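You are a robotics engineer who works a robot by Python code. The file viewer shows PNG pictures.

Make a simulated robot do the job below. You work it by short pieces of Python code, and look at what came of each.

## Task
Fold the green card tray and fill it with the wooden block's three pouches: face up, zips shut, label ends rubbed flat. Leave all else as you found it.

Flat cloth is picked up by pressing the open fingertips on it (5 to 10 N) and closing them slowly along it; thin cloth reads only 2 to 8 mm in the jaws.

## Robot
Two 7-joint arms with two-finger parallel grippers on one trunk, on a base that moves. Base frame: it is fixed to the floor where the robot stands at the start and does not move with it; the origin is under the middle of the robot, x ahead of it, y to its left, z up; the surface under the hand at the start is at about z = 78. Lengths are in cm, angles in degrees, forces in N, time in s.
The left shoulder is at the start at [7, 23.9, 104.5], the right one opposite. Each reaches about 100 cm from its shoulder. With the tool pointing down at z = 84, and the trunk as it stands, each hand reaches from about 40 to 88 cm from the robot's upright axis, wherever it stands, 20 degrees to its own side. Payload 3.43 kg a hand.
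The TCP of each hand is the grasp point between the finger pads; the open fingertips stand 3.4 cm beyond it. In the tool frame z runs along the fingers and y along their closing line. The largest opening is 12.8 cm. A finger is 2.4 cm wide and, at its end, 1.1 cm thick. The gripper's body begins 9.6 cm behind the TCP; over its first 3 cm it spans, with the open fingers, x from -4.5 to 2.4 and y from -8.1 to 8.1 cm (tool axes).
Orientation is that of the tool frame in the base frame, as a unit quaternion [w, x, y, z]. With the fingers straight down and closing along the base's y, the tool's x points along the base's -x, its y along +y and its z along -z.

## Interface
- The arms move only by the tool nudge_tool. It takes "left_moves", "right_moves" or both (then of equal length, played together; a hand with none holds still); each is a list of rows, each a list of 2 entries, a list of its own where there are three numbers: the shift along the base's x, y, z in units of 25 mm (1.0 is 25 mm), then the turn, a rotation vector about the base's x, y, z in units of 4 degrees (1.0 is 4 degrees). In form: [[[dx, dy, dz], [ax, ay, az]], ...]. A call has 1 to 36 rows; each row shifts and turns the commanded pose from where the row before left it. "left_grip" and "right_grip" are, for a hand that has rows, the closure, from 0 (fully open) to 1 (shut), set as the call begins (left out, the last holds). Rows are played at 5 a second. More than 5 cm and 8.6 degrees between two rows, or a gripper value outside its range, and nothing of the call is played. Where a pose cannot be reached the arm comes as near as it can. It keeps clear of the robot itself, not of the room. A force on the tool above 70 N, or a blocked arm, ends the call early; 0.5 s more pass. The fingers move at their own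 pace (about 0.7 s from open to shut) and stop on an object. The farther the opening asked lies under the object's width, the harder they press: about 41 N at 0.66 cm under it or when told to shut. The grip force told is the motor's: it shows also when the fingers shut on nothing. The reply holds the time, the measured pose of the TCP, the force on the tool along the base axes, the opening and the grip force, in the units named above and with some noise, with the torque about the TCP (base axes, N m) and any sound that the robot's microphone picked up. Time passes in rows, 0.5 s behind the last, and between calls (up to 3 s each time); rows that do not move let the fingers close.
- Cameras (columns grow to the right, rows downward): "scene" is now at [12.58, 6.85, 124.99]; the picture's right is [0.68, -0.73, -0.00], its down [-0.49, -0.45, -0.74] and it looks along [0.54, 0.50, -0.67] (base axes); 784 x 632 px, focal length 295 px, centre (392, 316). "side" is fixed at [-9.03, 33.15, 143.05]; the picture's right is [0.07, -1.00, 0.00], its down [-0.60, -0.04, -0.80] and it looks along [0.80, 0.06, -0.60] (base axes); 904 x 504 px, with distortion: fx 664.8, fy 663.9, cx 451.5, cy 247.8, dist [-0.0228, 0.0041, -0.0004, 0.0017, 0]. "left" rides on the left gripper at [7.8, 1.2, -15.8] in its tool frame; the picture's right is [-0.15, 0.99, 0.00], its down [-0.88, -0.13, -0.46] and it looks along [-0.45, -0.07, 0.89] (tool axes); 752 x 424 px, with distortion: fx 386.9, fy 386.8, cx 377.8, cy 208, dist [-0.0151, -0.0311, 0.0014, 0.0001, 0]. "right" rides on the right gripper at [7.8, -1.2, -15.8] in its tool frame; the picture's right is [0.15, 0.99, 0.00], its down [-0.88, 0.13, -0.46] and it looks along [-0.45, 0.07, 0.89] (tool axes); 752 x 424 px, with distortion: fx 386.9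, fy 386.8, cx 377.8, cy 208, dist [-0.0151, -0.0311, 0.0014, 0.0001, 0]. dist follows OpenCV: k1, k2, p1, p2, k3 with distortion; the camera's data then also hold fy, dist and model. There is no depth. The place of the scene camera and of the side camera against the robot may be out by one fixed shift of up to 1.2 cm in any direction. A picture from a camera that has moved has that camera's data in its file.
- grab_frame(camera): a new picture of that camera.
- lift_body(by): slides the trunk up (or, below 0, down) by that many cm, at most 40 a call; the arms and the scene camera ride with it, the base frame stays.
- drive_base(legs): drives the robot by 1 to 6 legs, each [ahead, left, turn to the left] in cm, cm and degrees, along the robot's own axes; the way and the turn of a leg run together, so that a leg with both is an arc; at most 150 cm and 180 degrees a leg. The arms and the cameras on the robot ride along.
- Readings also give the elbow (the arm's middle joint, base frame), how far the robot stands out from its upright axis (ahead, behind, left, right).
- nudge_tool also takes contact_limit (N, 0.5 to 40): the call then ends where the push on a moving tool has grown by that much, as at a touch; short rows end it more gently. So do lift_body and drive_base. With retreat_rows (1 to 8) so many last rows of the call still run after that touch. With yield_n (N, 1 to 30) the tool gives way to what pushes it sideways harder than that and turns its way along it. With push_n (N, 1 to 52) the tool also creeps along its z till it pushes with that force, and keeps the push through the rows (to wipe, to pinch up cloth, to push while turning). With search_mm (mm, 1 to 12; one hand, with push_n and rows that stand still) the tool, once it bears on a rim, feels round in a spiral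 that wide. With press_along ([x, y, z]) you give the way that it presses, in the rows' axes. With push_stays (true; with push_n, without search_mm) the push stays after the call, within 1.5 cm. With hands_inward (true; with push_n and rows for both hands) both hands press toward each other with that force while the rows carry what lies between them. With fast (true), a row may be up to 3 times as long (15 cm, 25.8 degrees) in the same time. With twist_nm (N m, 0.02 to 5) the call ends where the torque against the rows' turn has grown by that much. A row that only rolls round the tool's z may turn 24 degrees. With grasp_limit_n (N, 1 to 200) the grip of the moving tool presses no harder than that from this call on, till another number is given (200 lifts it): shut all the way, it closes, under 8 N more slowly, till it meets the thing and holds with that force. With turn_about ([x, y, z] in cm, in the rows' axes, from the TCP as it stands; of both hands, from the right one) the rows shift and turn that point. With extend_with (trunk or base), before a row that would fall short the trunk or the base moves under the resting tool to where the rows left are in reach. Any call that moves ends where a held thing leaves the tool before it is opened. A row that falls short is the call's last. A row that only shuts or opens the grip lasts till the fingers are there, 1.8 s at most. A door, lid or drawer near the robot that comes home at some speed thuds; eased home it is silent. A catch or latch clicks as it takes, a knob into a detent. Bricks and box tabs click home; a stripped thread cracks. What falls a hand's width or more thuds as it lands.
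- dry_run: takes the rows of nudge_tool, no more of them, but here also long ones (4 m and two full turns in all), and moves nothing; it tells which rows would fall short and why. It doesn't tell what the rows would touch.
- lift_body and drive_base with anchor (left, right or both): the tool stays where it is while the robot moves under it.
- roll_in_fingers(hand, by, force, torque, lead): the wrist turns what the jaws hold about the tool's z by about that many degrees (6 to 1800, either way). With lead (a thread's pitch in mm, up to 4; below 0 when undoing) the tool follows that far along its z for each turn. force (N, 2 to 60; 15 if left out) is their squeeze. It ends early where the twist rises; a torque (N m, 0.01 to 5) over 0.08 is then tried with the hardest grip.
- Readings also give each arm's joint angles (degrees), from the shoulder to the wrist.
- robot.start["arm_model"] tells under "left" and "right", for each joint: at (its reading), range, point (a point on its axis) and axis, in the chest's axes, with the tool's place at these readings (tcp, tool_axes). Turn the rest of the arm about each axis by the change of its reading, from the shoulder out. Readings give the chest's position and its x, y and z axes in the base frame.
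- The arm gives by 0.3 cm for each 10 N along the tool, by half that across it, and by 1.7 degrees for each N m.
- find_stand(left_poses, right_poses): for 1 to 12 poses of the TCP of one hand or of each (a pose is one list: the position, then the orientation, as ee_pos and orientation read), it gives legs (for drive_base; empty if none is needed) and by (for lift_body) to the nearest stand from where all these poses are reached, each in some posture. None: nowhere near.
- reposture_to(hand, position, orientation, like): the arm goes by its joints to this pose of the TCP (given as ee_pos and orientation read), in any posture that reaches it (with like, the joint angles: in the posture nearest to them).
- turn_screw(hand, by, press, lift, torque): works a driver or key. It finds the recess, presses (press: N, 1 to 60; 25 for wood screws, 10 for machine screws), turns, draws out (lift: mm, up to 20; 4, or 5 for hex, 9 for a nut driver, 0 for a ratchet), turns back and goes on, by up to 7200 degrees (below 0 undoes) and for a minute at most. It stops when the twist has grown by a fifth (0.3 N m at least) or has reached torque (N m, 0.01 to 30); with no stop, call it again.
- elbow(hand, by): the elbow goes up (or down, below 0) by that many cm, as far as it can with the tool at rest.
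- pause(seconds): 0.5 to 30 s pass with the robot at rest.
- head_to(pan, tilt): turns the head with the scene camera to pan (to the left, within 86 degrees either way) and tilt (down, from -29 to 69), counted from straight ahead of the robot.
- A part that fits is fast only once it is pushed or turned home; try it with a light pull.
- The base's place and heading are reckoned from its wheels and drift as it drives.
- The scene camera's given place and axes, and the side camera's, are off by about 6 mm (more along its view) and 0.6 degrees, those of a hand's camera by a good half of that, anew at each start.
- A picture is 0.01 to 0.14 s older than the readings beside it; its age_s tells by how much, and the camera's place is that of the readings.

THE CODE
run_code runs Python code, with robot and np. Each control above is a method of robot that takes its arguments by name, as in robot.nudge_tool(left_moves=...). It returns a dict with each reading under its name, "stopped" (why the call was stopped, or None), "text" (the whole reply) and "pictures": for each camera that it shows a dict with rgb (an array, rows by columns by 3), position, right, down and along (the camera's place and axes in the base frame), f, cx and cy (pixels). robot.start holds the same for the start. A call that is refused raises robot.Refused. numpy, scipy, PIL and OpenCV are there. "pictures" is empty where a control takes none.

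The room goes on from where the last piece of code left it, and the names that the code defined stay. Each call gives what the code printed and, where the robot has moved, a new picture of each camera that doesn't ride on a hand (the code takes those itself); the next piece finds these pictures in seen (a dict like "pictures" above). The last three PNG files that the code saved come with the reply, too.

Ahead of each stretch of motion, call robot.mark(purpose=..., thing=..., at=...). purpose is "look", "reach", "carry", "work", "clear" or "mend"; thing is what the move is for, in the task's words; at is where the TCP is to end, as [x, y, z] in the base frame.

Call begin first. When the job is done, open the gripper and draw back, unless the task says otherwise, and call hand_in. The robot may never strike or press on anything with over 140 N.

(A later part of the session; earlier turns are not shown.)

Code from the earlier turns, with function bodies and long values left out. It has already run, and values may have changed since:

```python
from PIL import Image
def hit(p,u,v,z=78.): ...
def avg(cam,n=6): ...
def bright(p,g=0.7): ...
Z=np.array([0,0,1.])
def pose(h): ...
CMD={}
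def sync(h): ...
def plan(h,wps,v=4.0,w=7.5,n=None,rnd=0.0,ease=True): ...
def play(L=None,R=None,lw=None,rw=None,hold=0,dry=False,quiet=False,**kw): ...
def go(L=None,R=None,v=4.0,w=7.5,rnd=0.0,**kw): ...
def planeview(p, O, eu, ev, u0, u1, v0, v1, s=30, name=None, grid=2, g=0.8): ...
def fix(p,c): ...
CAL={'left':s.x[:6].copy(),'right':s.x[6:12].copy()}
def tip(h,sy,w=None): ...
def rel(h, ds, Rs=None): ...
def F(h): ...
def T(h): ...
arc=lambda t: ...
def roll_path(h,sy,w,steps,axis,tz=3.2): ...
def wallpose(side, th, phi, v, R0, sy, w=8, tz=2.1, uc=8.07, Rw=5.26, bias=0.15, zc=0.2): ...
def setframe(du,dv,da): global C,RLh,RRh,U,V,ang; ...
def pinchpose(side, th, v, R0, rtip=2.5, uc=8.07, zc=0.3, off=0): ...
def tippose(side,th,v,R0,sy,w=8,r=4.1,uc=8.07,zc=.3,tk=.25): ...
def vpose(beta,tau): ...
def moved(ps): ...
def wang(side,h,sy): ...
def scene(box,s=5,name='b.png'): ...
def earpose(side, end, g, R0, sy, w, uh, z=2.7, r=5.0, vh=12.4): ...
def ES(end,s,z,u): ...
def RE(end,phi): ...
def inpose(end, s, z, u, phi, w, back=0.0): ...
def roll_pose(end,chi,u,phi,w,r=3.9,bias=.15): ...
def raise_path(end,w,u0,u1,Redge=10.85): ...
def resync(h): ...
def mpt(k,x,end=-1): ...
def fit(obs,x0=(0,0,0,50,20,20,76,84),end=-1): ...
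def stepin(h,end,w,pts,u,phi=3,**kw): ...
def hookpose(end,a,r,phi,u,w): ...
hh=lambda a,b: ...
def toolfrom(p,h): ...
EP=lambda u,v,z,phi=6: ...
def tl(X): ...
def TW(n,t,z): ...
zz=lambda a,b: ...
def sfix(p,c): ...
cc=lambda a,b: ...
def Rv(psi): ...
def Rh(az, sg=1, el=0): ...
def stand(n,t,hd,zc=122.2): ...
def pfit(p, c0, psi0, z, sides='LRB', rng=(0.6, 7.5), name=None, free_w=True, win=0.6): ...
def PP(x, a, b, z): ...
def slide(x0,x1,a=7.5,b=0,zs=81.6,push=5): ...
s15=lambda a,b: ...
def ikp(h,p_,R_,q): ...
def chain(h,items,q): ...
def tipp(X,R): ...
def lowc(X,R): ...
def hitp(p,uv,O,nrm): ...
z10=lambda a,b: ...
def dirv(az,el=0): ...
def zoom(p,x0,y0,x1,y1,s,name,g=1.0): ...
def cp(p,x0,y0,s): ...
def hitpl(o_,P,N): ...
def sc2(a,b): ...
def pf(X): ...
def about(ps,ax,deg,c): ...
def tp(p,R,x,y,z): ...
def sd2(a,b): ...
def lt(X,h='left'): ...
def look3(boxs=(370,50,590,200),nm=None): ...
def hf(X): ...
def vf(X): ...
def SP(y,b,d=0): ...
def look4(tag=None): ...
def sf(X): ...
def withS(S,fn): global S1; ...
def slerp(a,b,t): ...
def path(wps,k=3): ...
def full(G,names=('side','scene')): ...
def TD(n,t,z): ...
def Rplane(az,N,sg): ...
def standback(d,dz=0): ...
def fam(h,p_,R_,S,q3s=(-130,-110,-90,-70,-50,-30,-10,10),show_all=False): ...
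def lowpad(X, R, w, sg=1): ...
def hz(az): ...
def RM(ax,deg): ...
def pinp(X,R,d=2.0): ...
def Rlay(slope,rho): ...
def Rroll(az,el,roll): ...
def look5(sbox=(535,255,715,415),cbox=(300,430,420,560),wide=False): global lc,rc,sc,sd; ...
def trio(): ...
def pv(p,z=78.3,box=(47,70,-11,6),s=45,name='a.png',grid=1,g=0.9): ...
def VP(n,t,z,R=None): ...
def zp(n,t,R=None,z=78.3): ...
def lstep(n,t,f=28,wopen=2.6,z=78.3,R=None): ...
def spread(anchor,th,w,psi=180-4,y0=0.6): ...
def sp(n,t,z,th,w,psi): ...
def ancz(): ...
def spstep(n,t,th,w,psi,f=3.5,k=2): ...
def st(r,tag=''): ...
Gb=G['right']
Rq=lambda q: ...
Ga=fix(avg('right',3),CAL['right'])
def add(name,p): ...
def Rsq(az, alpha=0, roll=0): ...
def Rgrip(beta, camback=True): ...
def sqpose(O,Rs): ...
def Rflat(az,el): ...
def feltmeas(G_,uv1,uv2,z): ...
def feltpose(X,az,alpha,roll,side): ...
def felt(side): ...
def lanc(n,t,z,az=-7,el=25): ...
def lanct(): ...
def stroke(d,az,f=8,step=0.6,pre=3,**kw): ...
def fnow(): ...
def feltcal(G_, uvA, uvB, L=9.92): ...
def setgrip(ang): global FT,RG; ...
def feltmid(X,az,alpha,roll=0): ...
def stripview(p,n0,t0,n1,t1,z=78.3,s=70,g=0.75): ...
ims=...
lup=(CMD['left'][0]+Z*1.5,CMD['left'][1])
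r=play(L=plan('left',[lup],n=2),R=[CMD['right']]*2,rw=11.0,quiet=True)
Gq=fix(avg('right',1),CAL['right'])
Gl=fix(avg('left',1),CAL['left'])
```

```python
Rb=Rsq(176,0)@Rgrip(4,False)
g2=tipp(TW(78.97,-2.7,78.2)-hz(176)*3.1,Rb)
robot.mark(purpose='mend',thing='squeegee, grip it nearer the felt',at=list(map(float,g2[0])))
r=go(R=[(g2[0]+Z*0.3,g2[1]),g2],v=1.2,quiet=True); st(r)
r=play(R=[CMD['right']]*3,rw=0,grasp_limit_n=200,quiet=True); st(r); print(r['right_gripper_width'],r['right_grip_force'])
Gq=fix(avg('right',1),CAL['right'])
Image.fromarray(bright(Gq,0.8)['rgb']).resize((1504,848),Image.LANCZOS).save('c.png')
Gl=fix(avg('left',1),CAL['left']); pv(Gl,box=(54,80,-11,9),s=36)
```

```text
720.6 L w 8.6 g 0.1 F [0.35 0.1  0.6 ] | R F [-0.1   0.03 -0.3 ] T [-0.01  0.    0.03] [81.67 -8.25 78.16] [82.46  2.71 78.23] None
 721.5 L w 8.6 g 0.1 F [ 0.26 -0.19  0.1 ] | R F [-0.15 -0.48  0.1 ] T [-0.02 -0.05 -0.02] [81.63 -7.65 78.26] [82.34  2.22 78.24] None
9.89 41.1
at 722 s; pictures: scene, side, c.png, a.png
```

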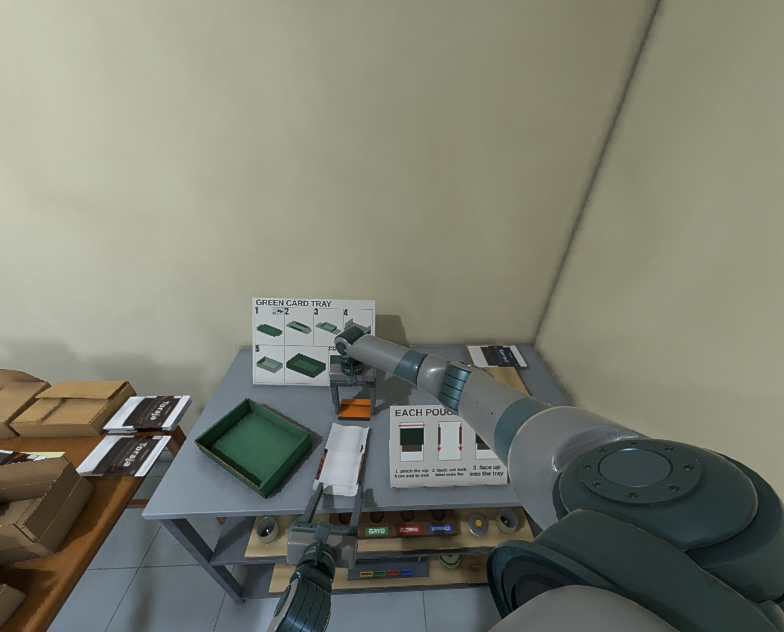

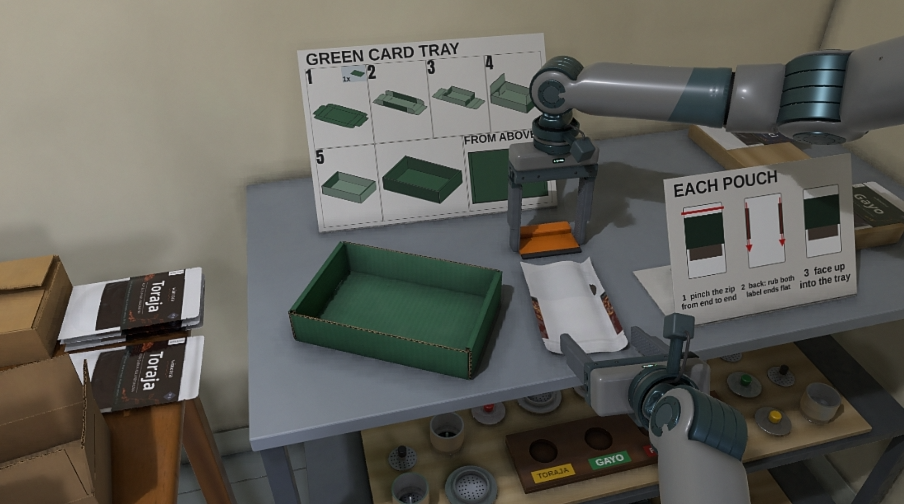

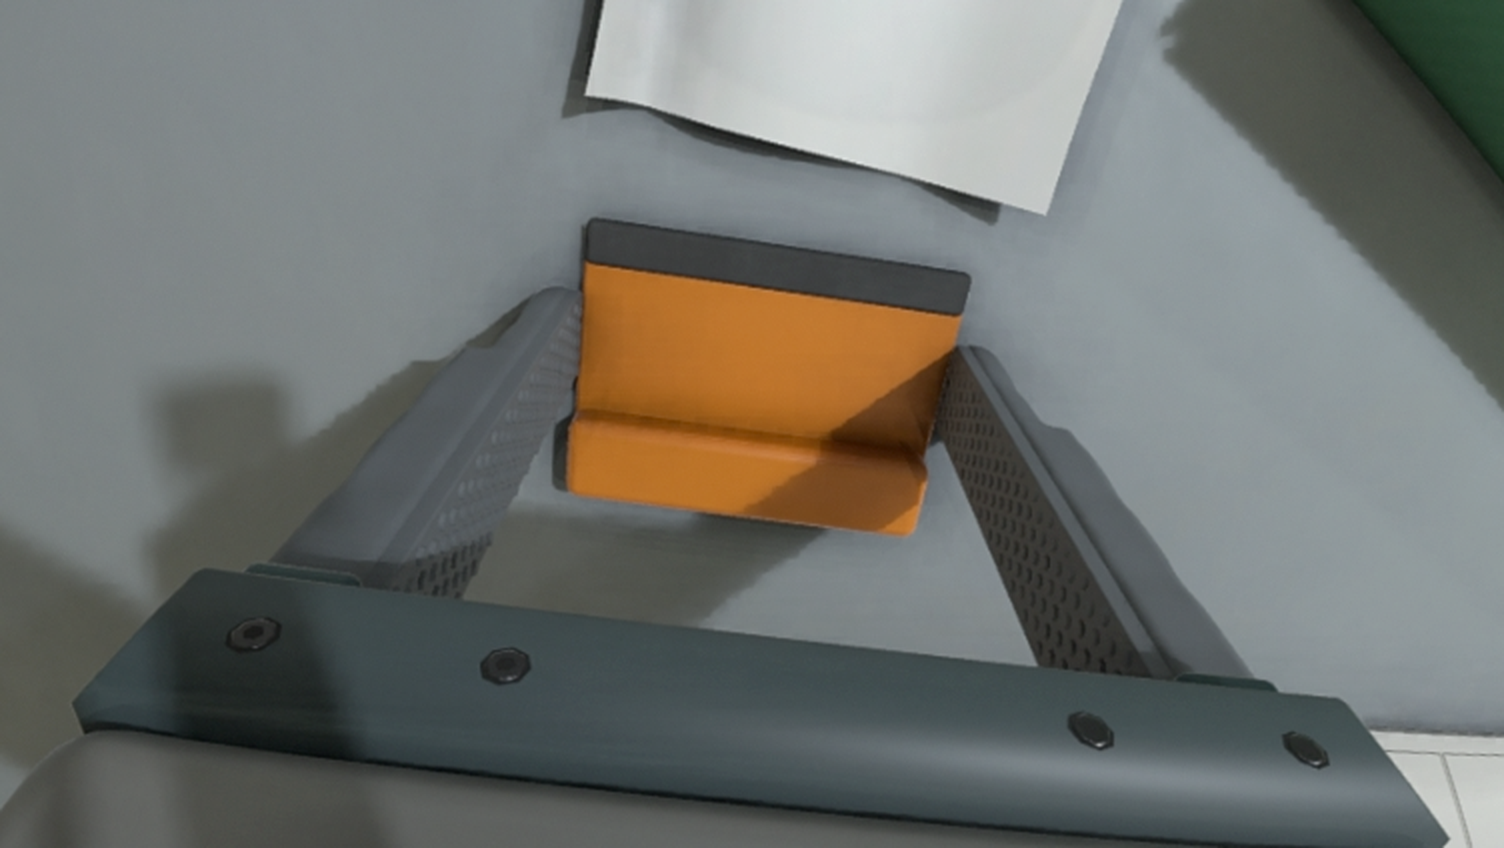

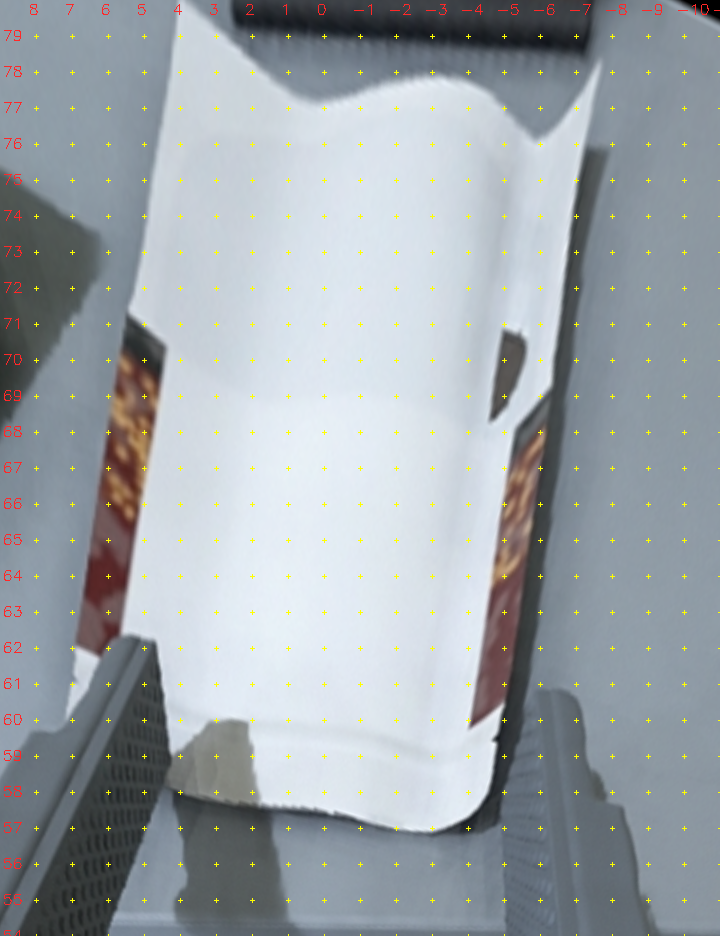

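```python
p_,R_=pose('right')
a=hit(Gq,588/2,217/2,78.4); b=hit(Gq,972/2,272/2,78.4); print(tl(a),tl(b),np.linalg.norm(a-b))
mt=R_.T@((a+b)/2-p_); ml=R_.T@((a+b)/2-0.3*Z-p_); print(mt,ml)
FT=np.array([ml[0],ml[1],ml[2]]); RG=Rgrip(4-3,False)   # it rests with its felt about 3 deg down
print(felt(-1),felt(1))
hovB=feltpose(TW(60.9,6.5,80.3),171,22,2.5,-1)
print('tips',tl(hovB[0]+hovB[1][:,2]*3.4),'cam',tl(hovB[0]+hovB[1]@np.array([7.8,-1.2,-15.8])))
LA=lanc(58.7,5.2,80.0,-9,10); print('lcam',tl(LA[0]+LA[1]@np.array([7.8,1.2,-15.8])))
Rw=[(CMD['right'][0]+Z*2.5,CMD['right'][1]),feltpose(TW(70,4.5,81.5),173,15,1,-1),hovB]
go(L=[LA],R=Rw,v=3,w=6,rnd=1.5,dry=True)
robot.mark(purpose='carry',thing='squeegee to the left label end',at=list(map(float,hovB[0])))
r=go(L=[(CMD['left'][0]+Z*0.8-hz(0)*1.0,CMD['left'][1]),LA],R=Rw,v=3,w=6,rnd=1.5,lw=0.3,quiet=True); st(r); print(felt(-1),felt(1),lanct(),r['right_joint angles'],r['left_joint angles'])
Gq=fix(avg('right',1),CAL['right']); Gl=fix(avg('left',1),CAL['left'])
Image.fromarray(np.vstack([bright(Gq,0.8)['rgb'],bright(Gl,0.8)['rgb']])).resize((1128,1272),Image.LANCZOS).save('b.png')
pv(Gq,box=(52,72,-9,9),s=42)
```

```text
[78.62 -7.35 78.4 ] [79.3   2.47 78.4 ] 9.84515763355993
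[3.04 0.05 3.46] [3.02 0.05 3.76]
[79.32  2.49 78.09] [78.61 -7.38 78.11]
tips [62.79  1.2  81.93] cam [48.72  2.89 97.1 ]
lcam [41.38  6.73 92.2 ]
every row is in reach
 724.1 L w 2.51 g 0.0 F [0.31 0.95 0.2 ] | R F [0.25 0.13 0.7 ] T [-0.01  0.01  0.01] [61.86 -3.25 82.44] [63.43  6.51 82.02] None
[60.77  6.93 80.6 ] [59.2  -2.83 81.02] (array([58.93,  6.62, 79.71]), array([58.54,  4.14, 79.7 ])) [35.4, 29.1, -60.8, 110.3, 24.7, -108.7, 102.3] [4.4, 9.4, -51.7, 90.5, 142.3, 9.9, 47.5]
at 725 s; pictures: scene, side, b.png, a.png
```

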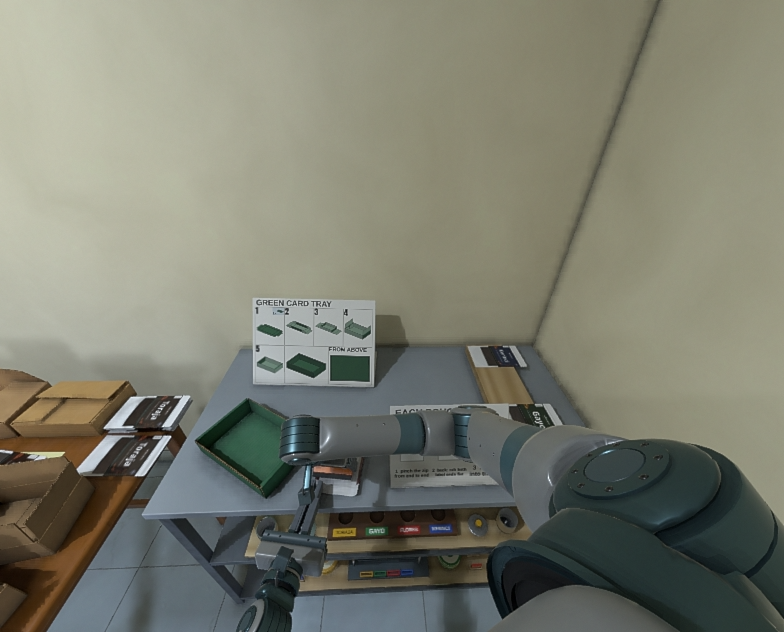

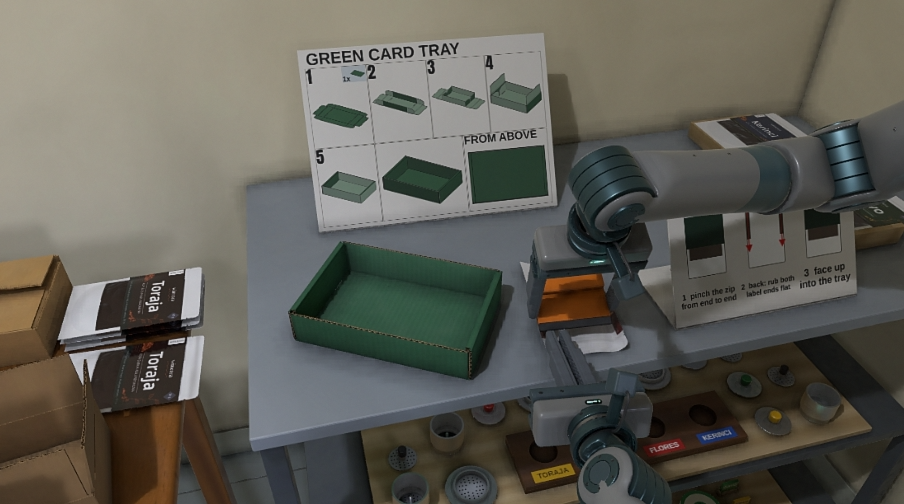

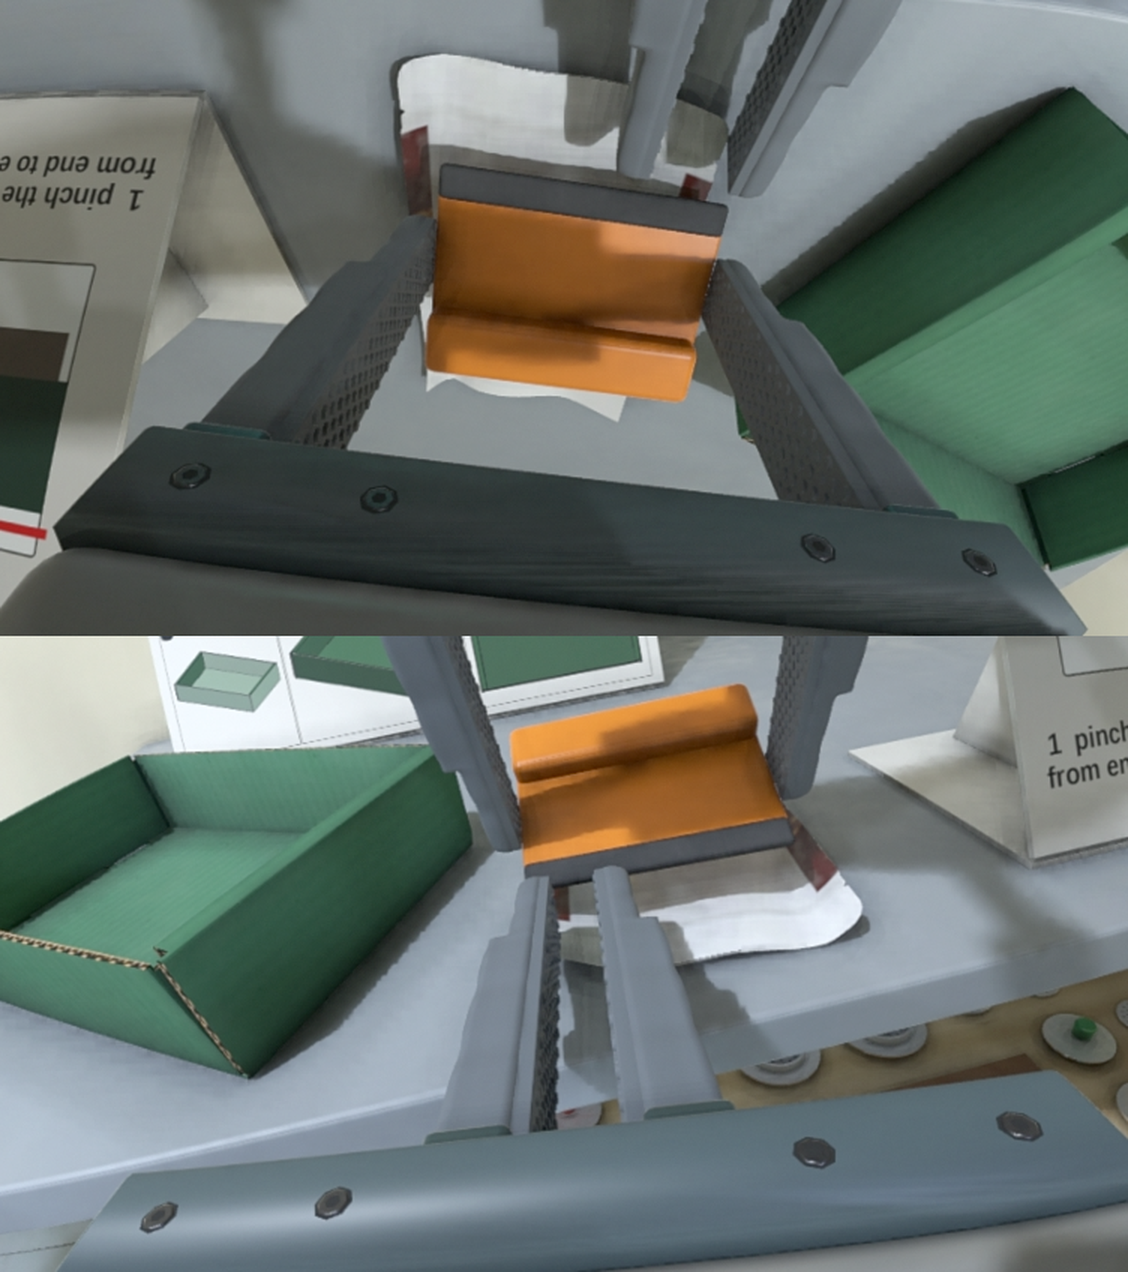

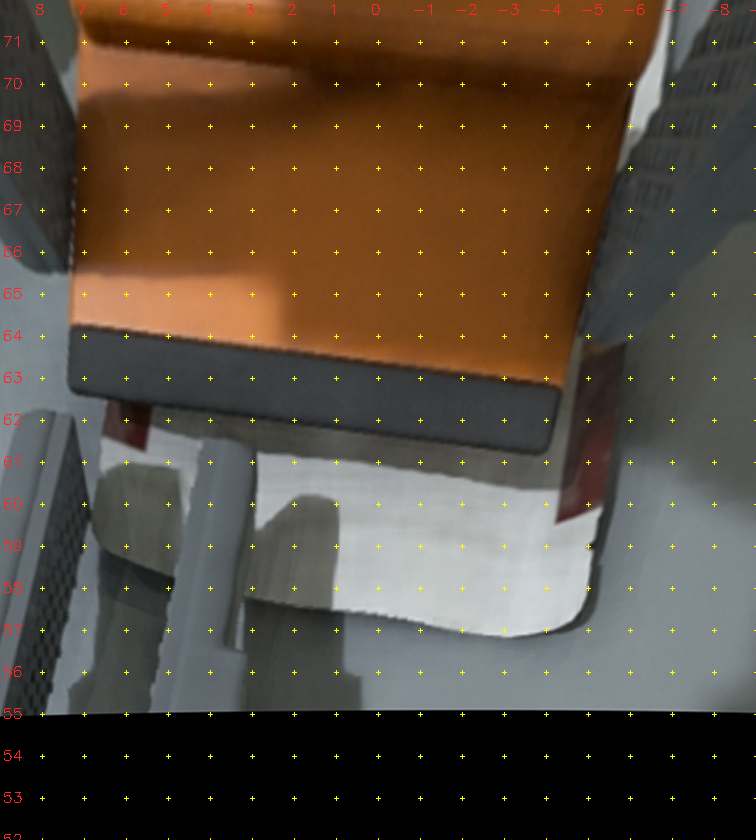

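```python
stB=feltpose(TW(60.6,6.25,78.35),171,22,2.5,-1)
ap=lanc(59.4,5.15,78.45,-9,10)
robot.mark(purpose='work',thing='pouch, hold it down by the zip corner',at=list(map(float,ap[0])))
r=go(R=[stB],L=[ap],v=0.8,lw=0.0,quiet=True); st(r); print(felt(-1),felt(1),lanct())
Gq0=fix(avg('right',1),CAL['right'])
r=play(L=[CMD['left']]*3,push_n=12,press_along=[0,0,-1],push_stays=True,quiet=True); st(r); print(lanct())
r=stroke(5.0,-9,f=13,step=0.6,pre=2)
Gq=fix(avg('right',1),CAL['right']); Gl=fix(avg('left',1),CAL['left'])
Image.fromarray(np.hstack([pv(Gq0,box=(55,71,-7,9),s=45,name=None),pv(Gq,box=(55,71,-7,9),s=45,name=None)])).save('a.png')
zoom(Gl,250,60,560,240,4.5,'b.png',0.9)
```

```text
726.1 L w 0.01 g 5.7 F [-0.06  0.13  3.3 ] | R F [ 0.26 -0.82  0.5 ] T [ 0.   -0.02  0.  ] [61.65 -3.59 80.54] [63.22  6.17 80.11] None
[60.57  6.59 78.68] [59.   -3.18 79.1 ] (array([59.54,  5.25, 78.17]), array([59.54,  5.24, 78.17]))
 727.7 L w 0.01 g 6.4 F [-2.62  1.99 11.7 ] | R F [ 0.54 -0.59  0.1 ] T [-0.    0.03 -0.02] [61.69 -3.75 80.49] [63.26  6.   80.06] None
(array([59.47,  5.28, 78.13]), array([59.47,  5.27, 78.13]))
 730.6 L w 0.01 g 5.7 F [ 0.98 -0.21 13.4 ] | R F [-1.67 -0.62  6.8 ] T [0.15 0.19 0.05] [66.42 -4.36 78.95] [67.97  5.4  78.63] None
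[65.3   5.84 77.23] [63.75 -3.94 77.55] (array([59.49,  5.3 , 78.14]), array([59.48,  5.29, 78.14]))
at 731 s; pictures: scene, side, a.png, b.png
```

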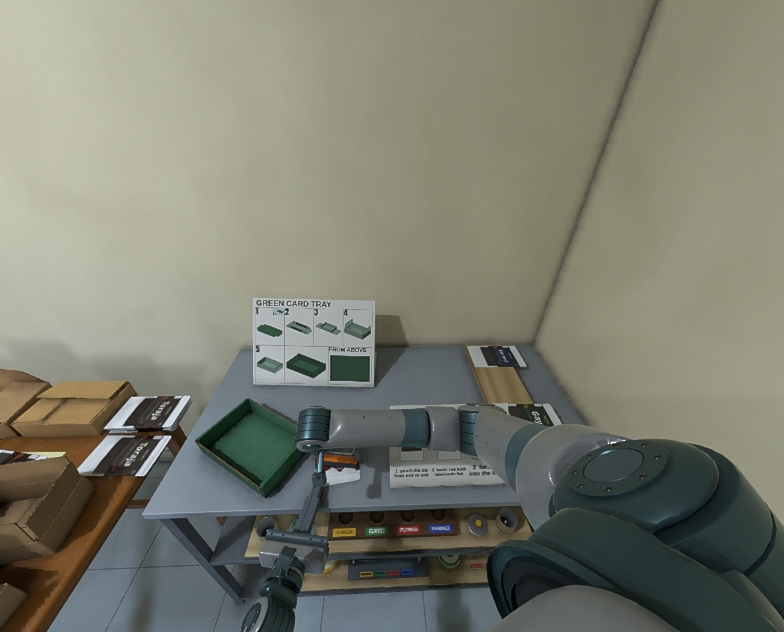

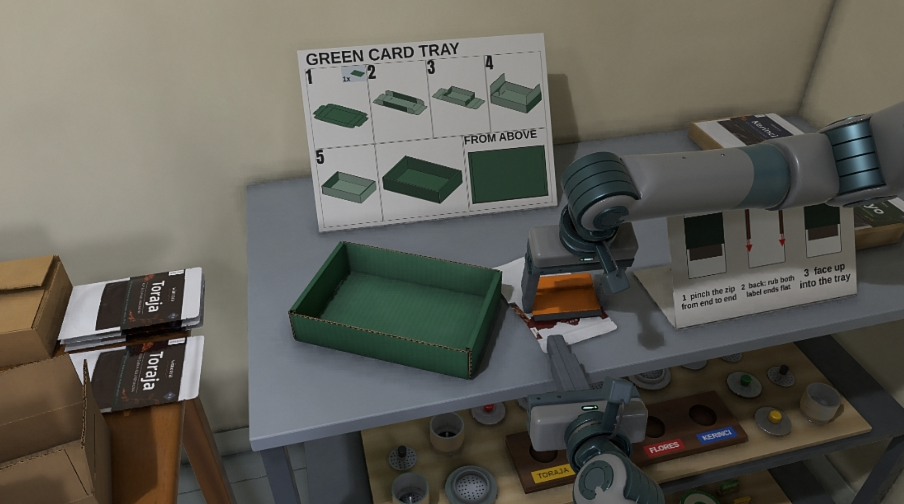

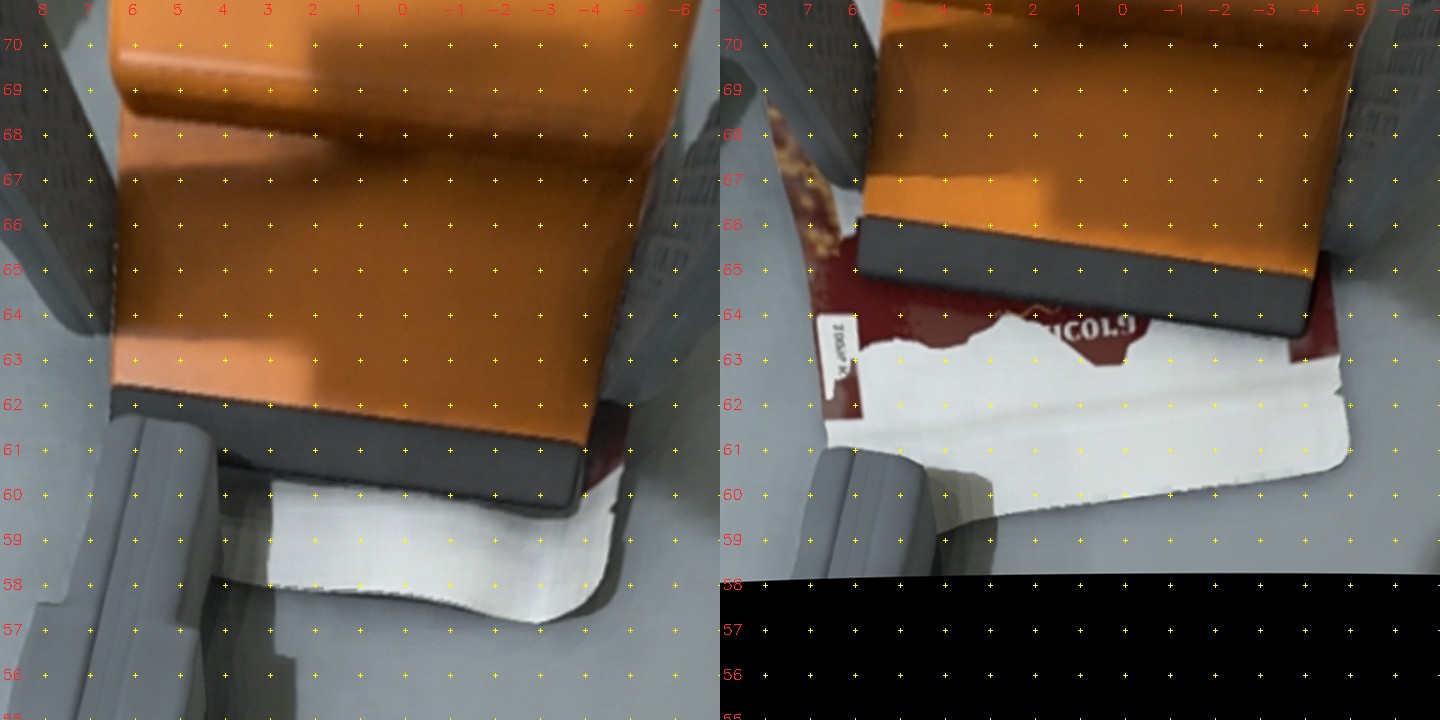

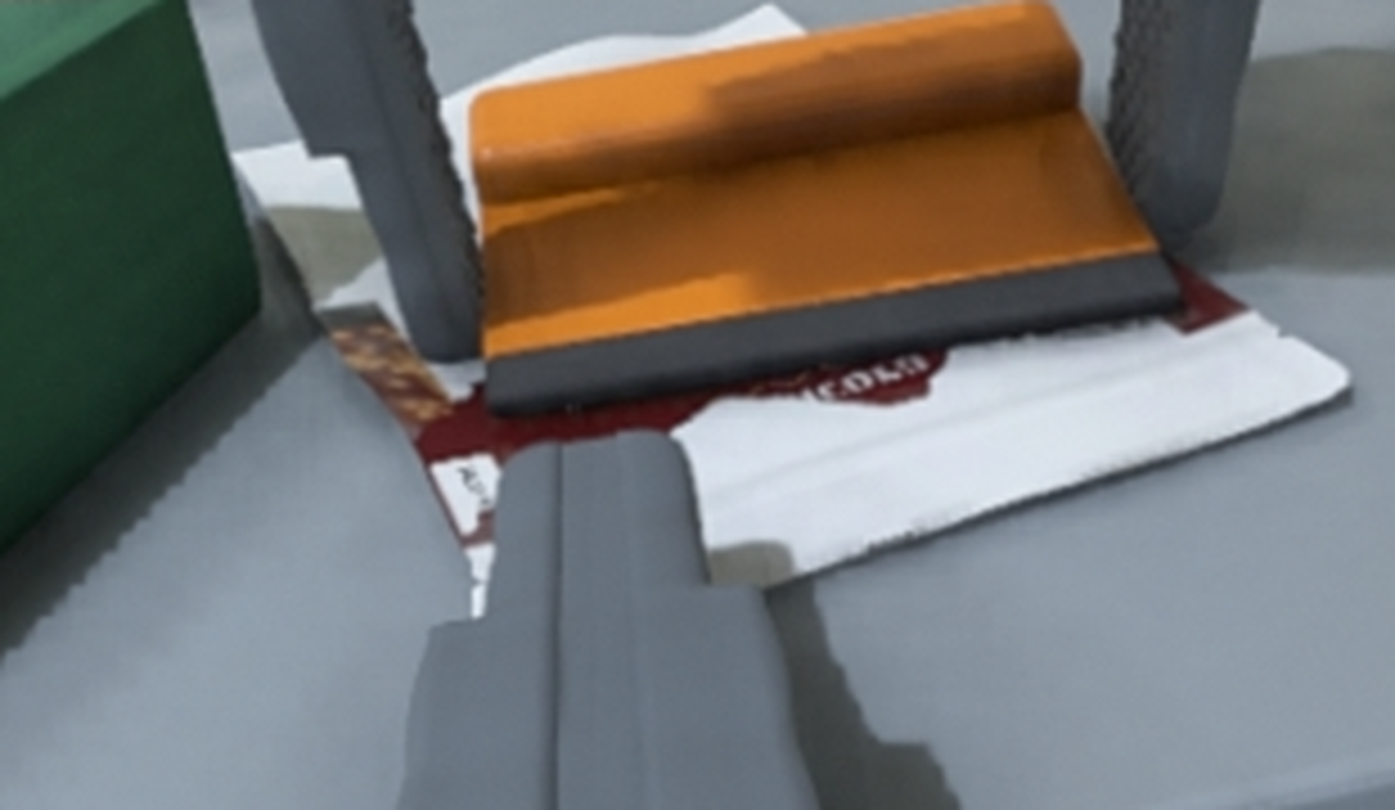

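```python
up=(CMD['right'][0]+Z*2.6+hz(0)*1.0,CMD['right'][1])
robot.mark(purpose='mend',thing='pouch, turn it straight again',at=list(map(float,CMD['left'][0])))
r=play(R=plan('right',[(CMD['right'][0]+Z*1.6,CMD['right'][1]),up],n=3),quiet=True); st(r)
sync('left'); c=TW(59.0,5.2,78.15)
tg=about(CMD['left'],Z,-13,c); tg=(tg[0]+TD(-0.3,-1.0,0),tg[1])
r=play(L=plan('left',[tg],n=5),push_n=4,press_along=[0,0,-1],quiet=True); st(r); print(lanct())
lup=(CMD['left'][0]+Z*1.6,CMD['left'][1])
r=play(L=plan('left',[lup],n=2),quiet=True)
Gq=fix(avg('right',1),CAL['right']); Gl=fix(avg('left',1),CAL['left'])
Image.fromarray(np.vstack([bright(Gq,0.8)['rgb'],bright(Gl,0.8)['rgb']])).resize((1128,1272),Image.LANCZOS).save('b.png')
pv(Gq,box=(55,75,-9,9),s=45)
```

```text
732.9 L w 0.01 g 5.6 F [-0.53 -0.35 11.8 ] | R F [ 0.86 -0.28 -0.6 ] T [ 0.01 -0.03  0.03] [67.62 -4.41 81.36] [69.19  5.35 80.94] None
 734.5 L w 0.01 g 5.5 F [1.38 0.71 6.8 ] | R F [ 1.05 -0.34 -0.4 ] T [-0.03  0.04  0.  ] [67.73 -4.52 81.28] [69.3   5.23 80.86] None
(array([59.19,  4.09, 78.22]), array([59.18,  4.08, 78.22]))
at 736 s; pictures: scene, side, b.png, a.png
```

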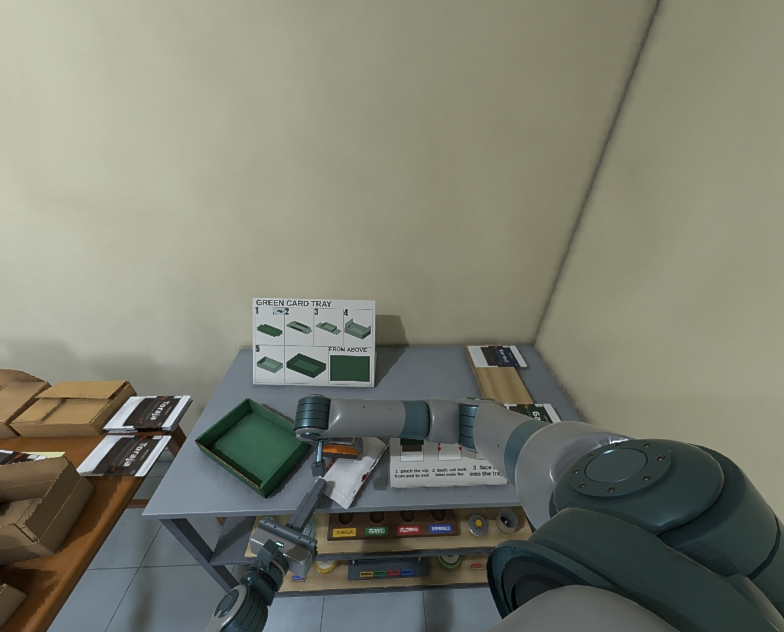

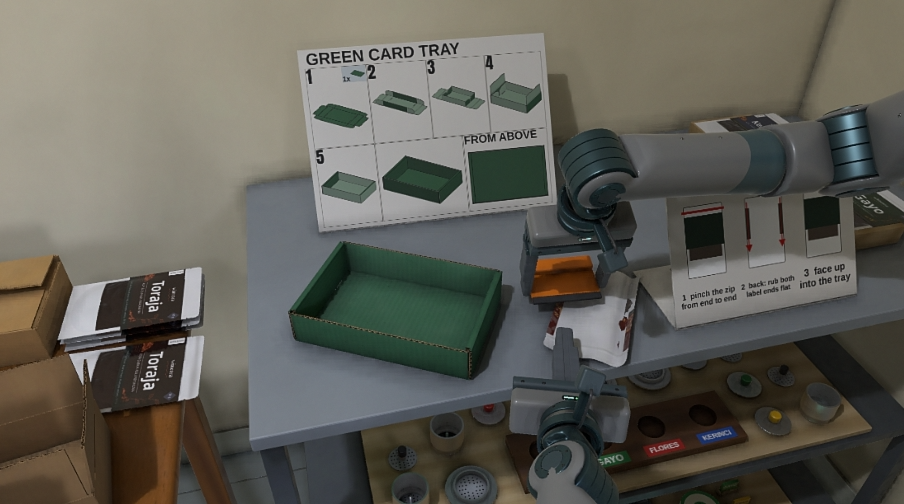

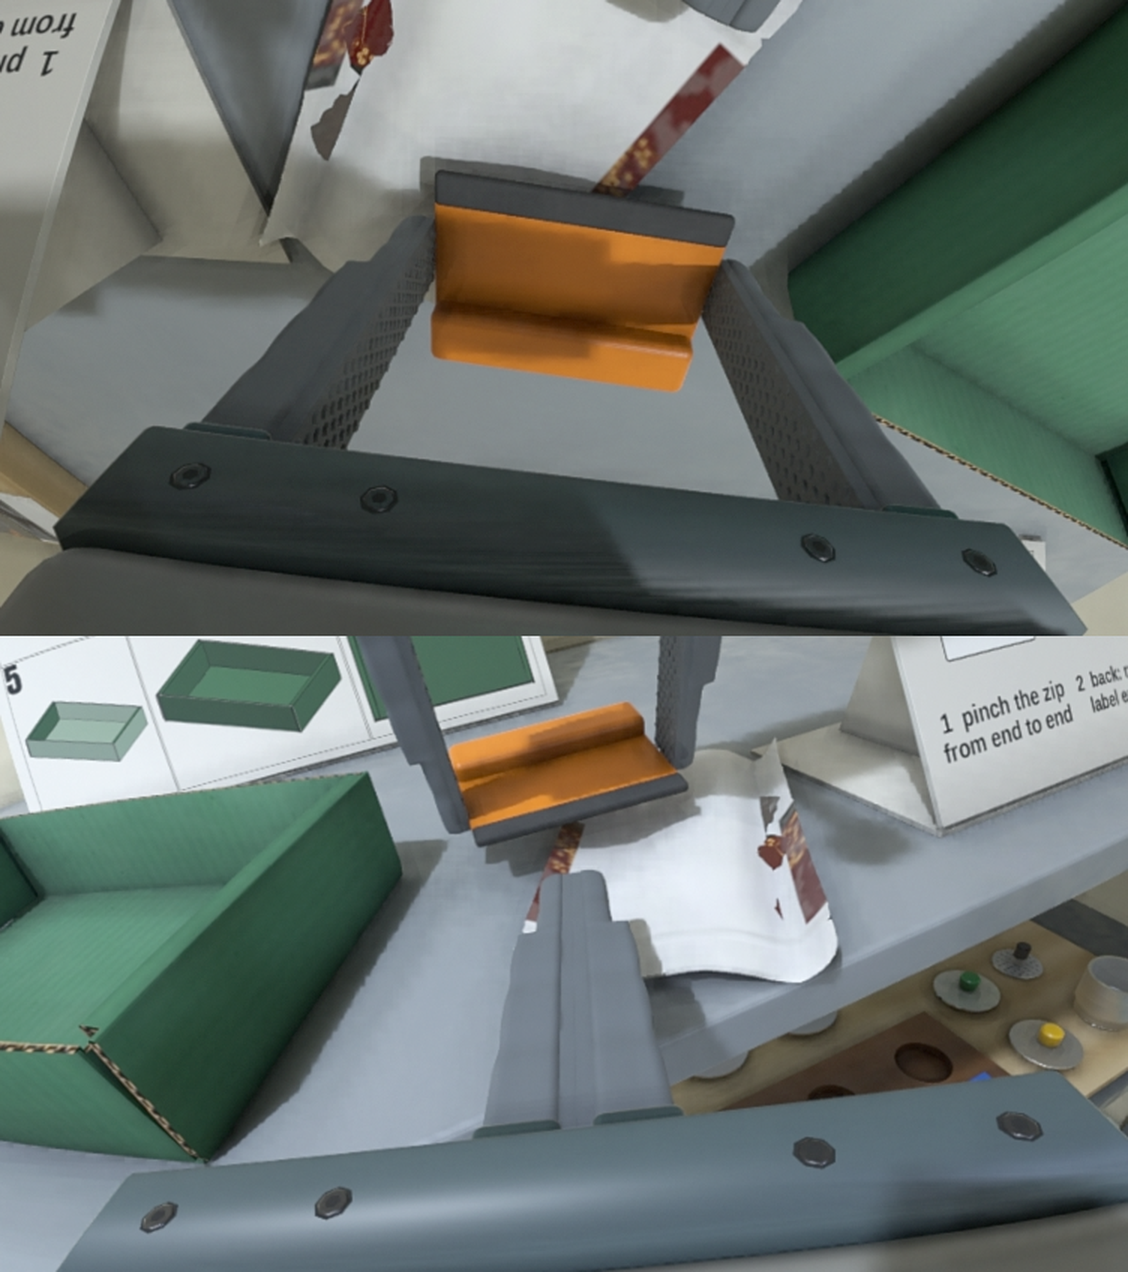

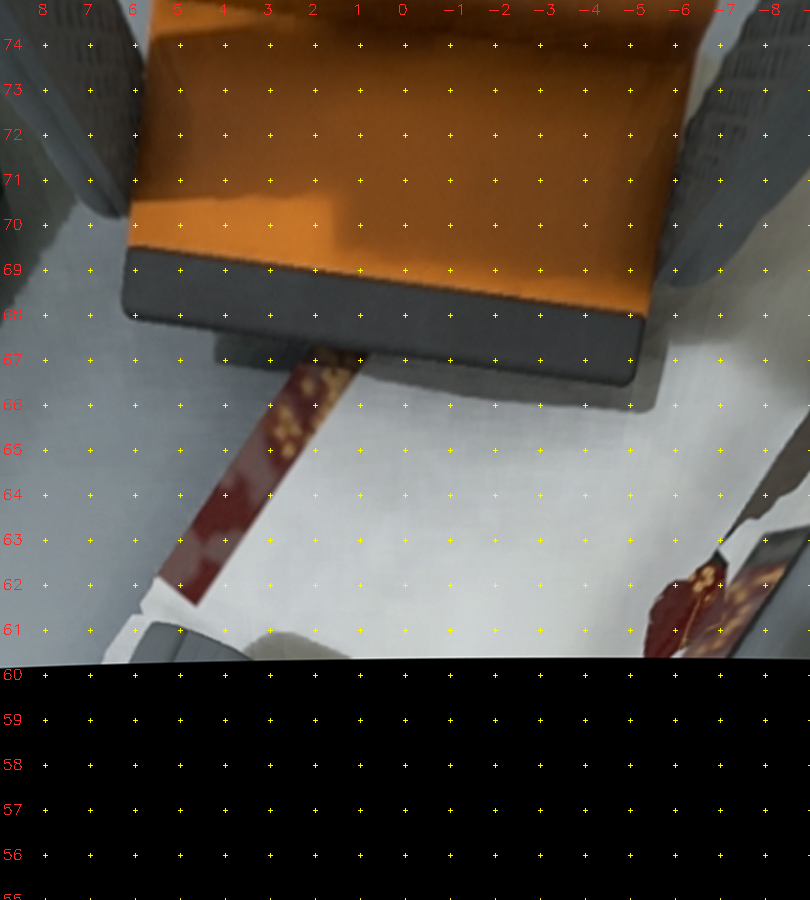

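```python
a1=lanc(58.3,1.9,80.0,-33,16); a2=lanc(58.3,1.9,78.45,-33,16); a3=lanc(58.3,-0.35,78.2,-5,16)
robot.mark(purpose='mend',thing='pouch, turn it straight again',at=list(map(float,a3[0])))
r=go(L=[a1],v=1.5,w=4,lw=7.0,quiet=True); st(r); print(lanct())
Gl0=fix(avg('left',1),CAL['left'])
pv(Gl0,box=(52,76,-15,9),s=34)
```

```text
737.7 L w 7.02 g 0.1 F [-0.6   0.09 -0.5 ] | R F [-0.66 -0.1   0.5 ] T [ 0.02  0.03 -0.02] [67.73 -4.53 81.26] [69.3   5.23 80.84] None
(array([60.2 ,  4.97, 79.63]), array([56.36, -0.91, 79.65]))
at 738 s; pictures: scene, side, a.png
```

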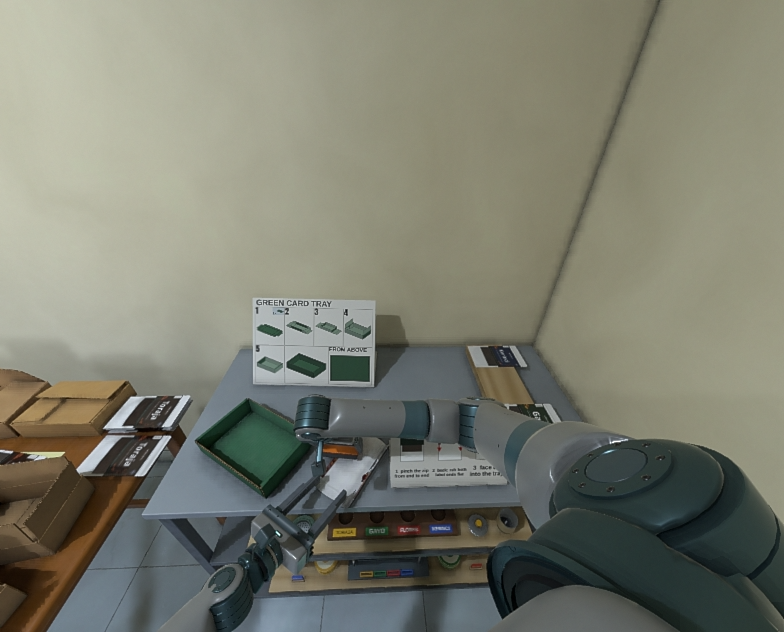

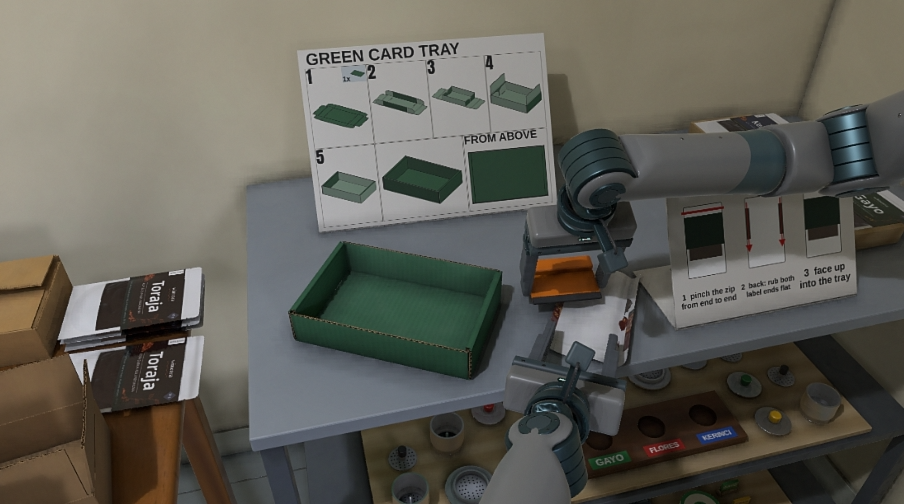

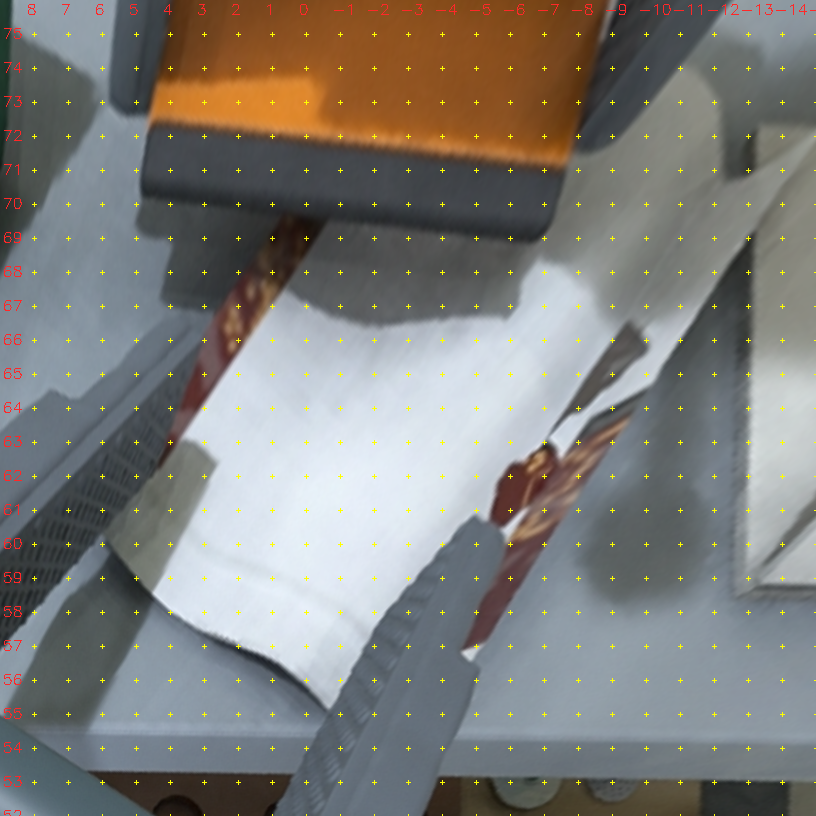

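```python
a2=lanc(58.3,1.75,78.55,-33,16)
r=play(L=plan('left',[a2],n=2),quiet=True); st(r); print(lanct())
a3=lanc(58.3,-0.35,78.45,-5,16)
r=play(L=[CMD['left']]+plan('left',[a3],n=8),push_n=5,press_along=[0,0,-1],quiet=True); st(r); print(lanct())
lup=(CMD['left'][0]+Z*0.45,CMD['left'][1])
r=play(L=[lup],quiet=True); st(r); print(lanct())
Gq=fix(avg('right',1),CAL['right']); Gl=fix(avg('left',1),CAL['left'])
Image.fromarray(np.hstack([pv(Gq,box=(54,76,-10,8),s=38,name=None),pv(Gl,box=(54,76,-10,8),s=38,name=None)])).save('a.png')
Image.fromarray(bright(Gq,0.8)['rgb']).resize((1504,848),Image.LANCZOS).save('c.png')
```

```text
738.5 L w 7.02 g 0.0 F [-0.21 -0.67 -0.3 ] | R F [ 0.71 -1.07 -1.  ] T [-0.    0.02 -0.01] [67.73 -4.53 81.26] [69.3   5.23 80.84] None
(array([60.01,  4.77, 78.35]), array([56.16, -1.1 , 78.37]))
 741.0 L w 7.02 g 0.1 F [-0.7   0.43  4.8 ] | R F [-0.22 -0.35 -0.1 ] T [0.01 0.01 0.01] [67.72 -4.53 81.26] [69.29  5.22 80.84] None
(array([58.56,  3.25, 78.06]), array([57.92, -3.74, 78.06]))
 741.7 L w 7.02 g 0.1 F [-0.65  1.57  0.3 ] | R F [-0.53 -0.35 -0.5 ] T [-0.03  0.02  0.01] [67.74 -4.52 81.25] [69.32  5.24 80.83] None
(array([58.52,  3.33, 78.31]), array([57.87, -3.66, 78.31]))
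at 742 s; pictures: scene, side, a.png, c.png
```

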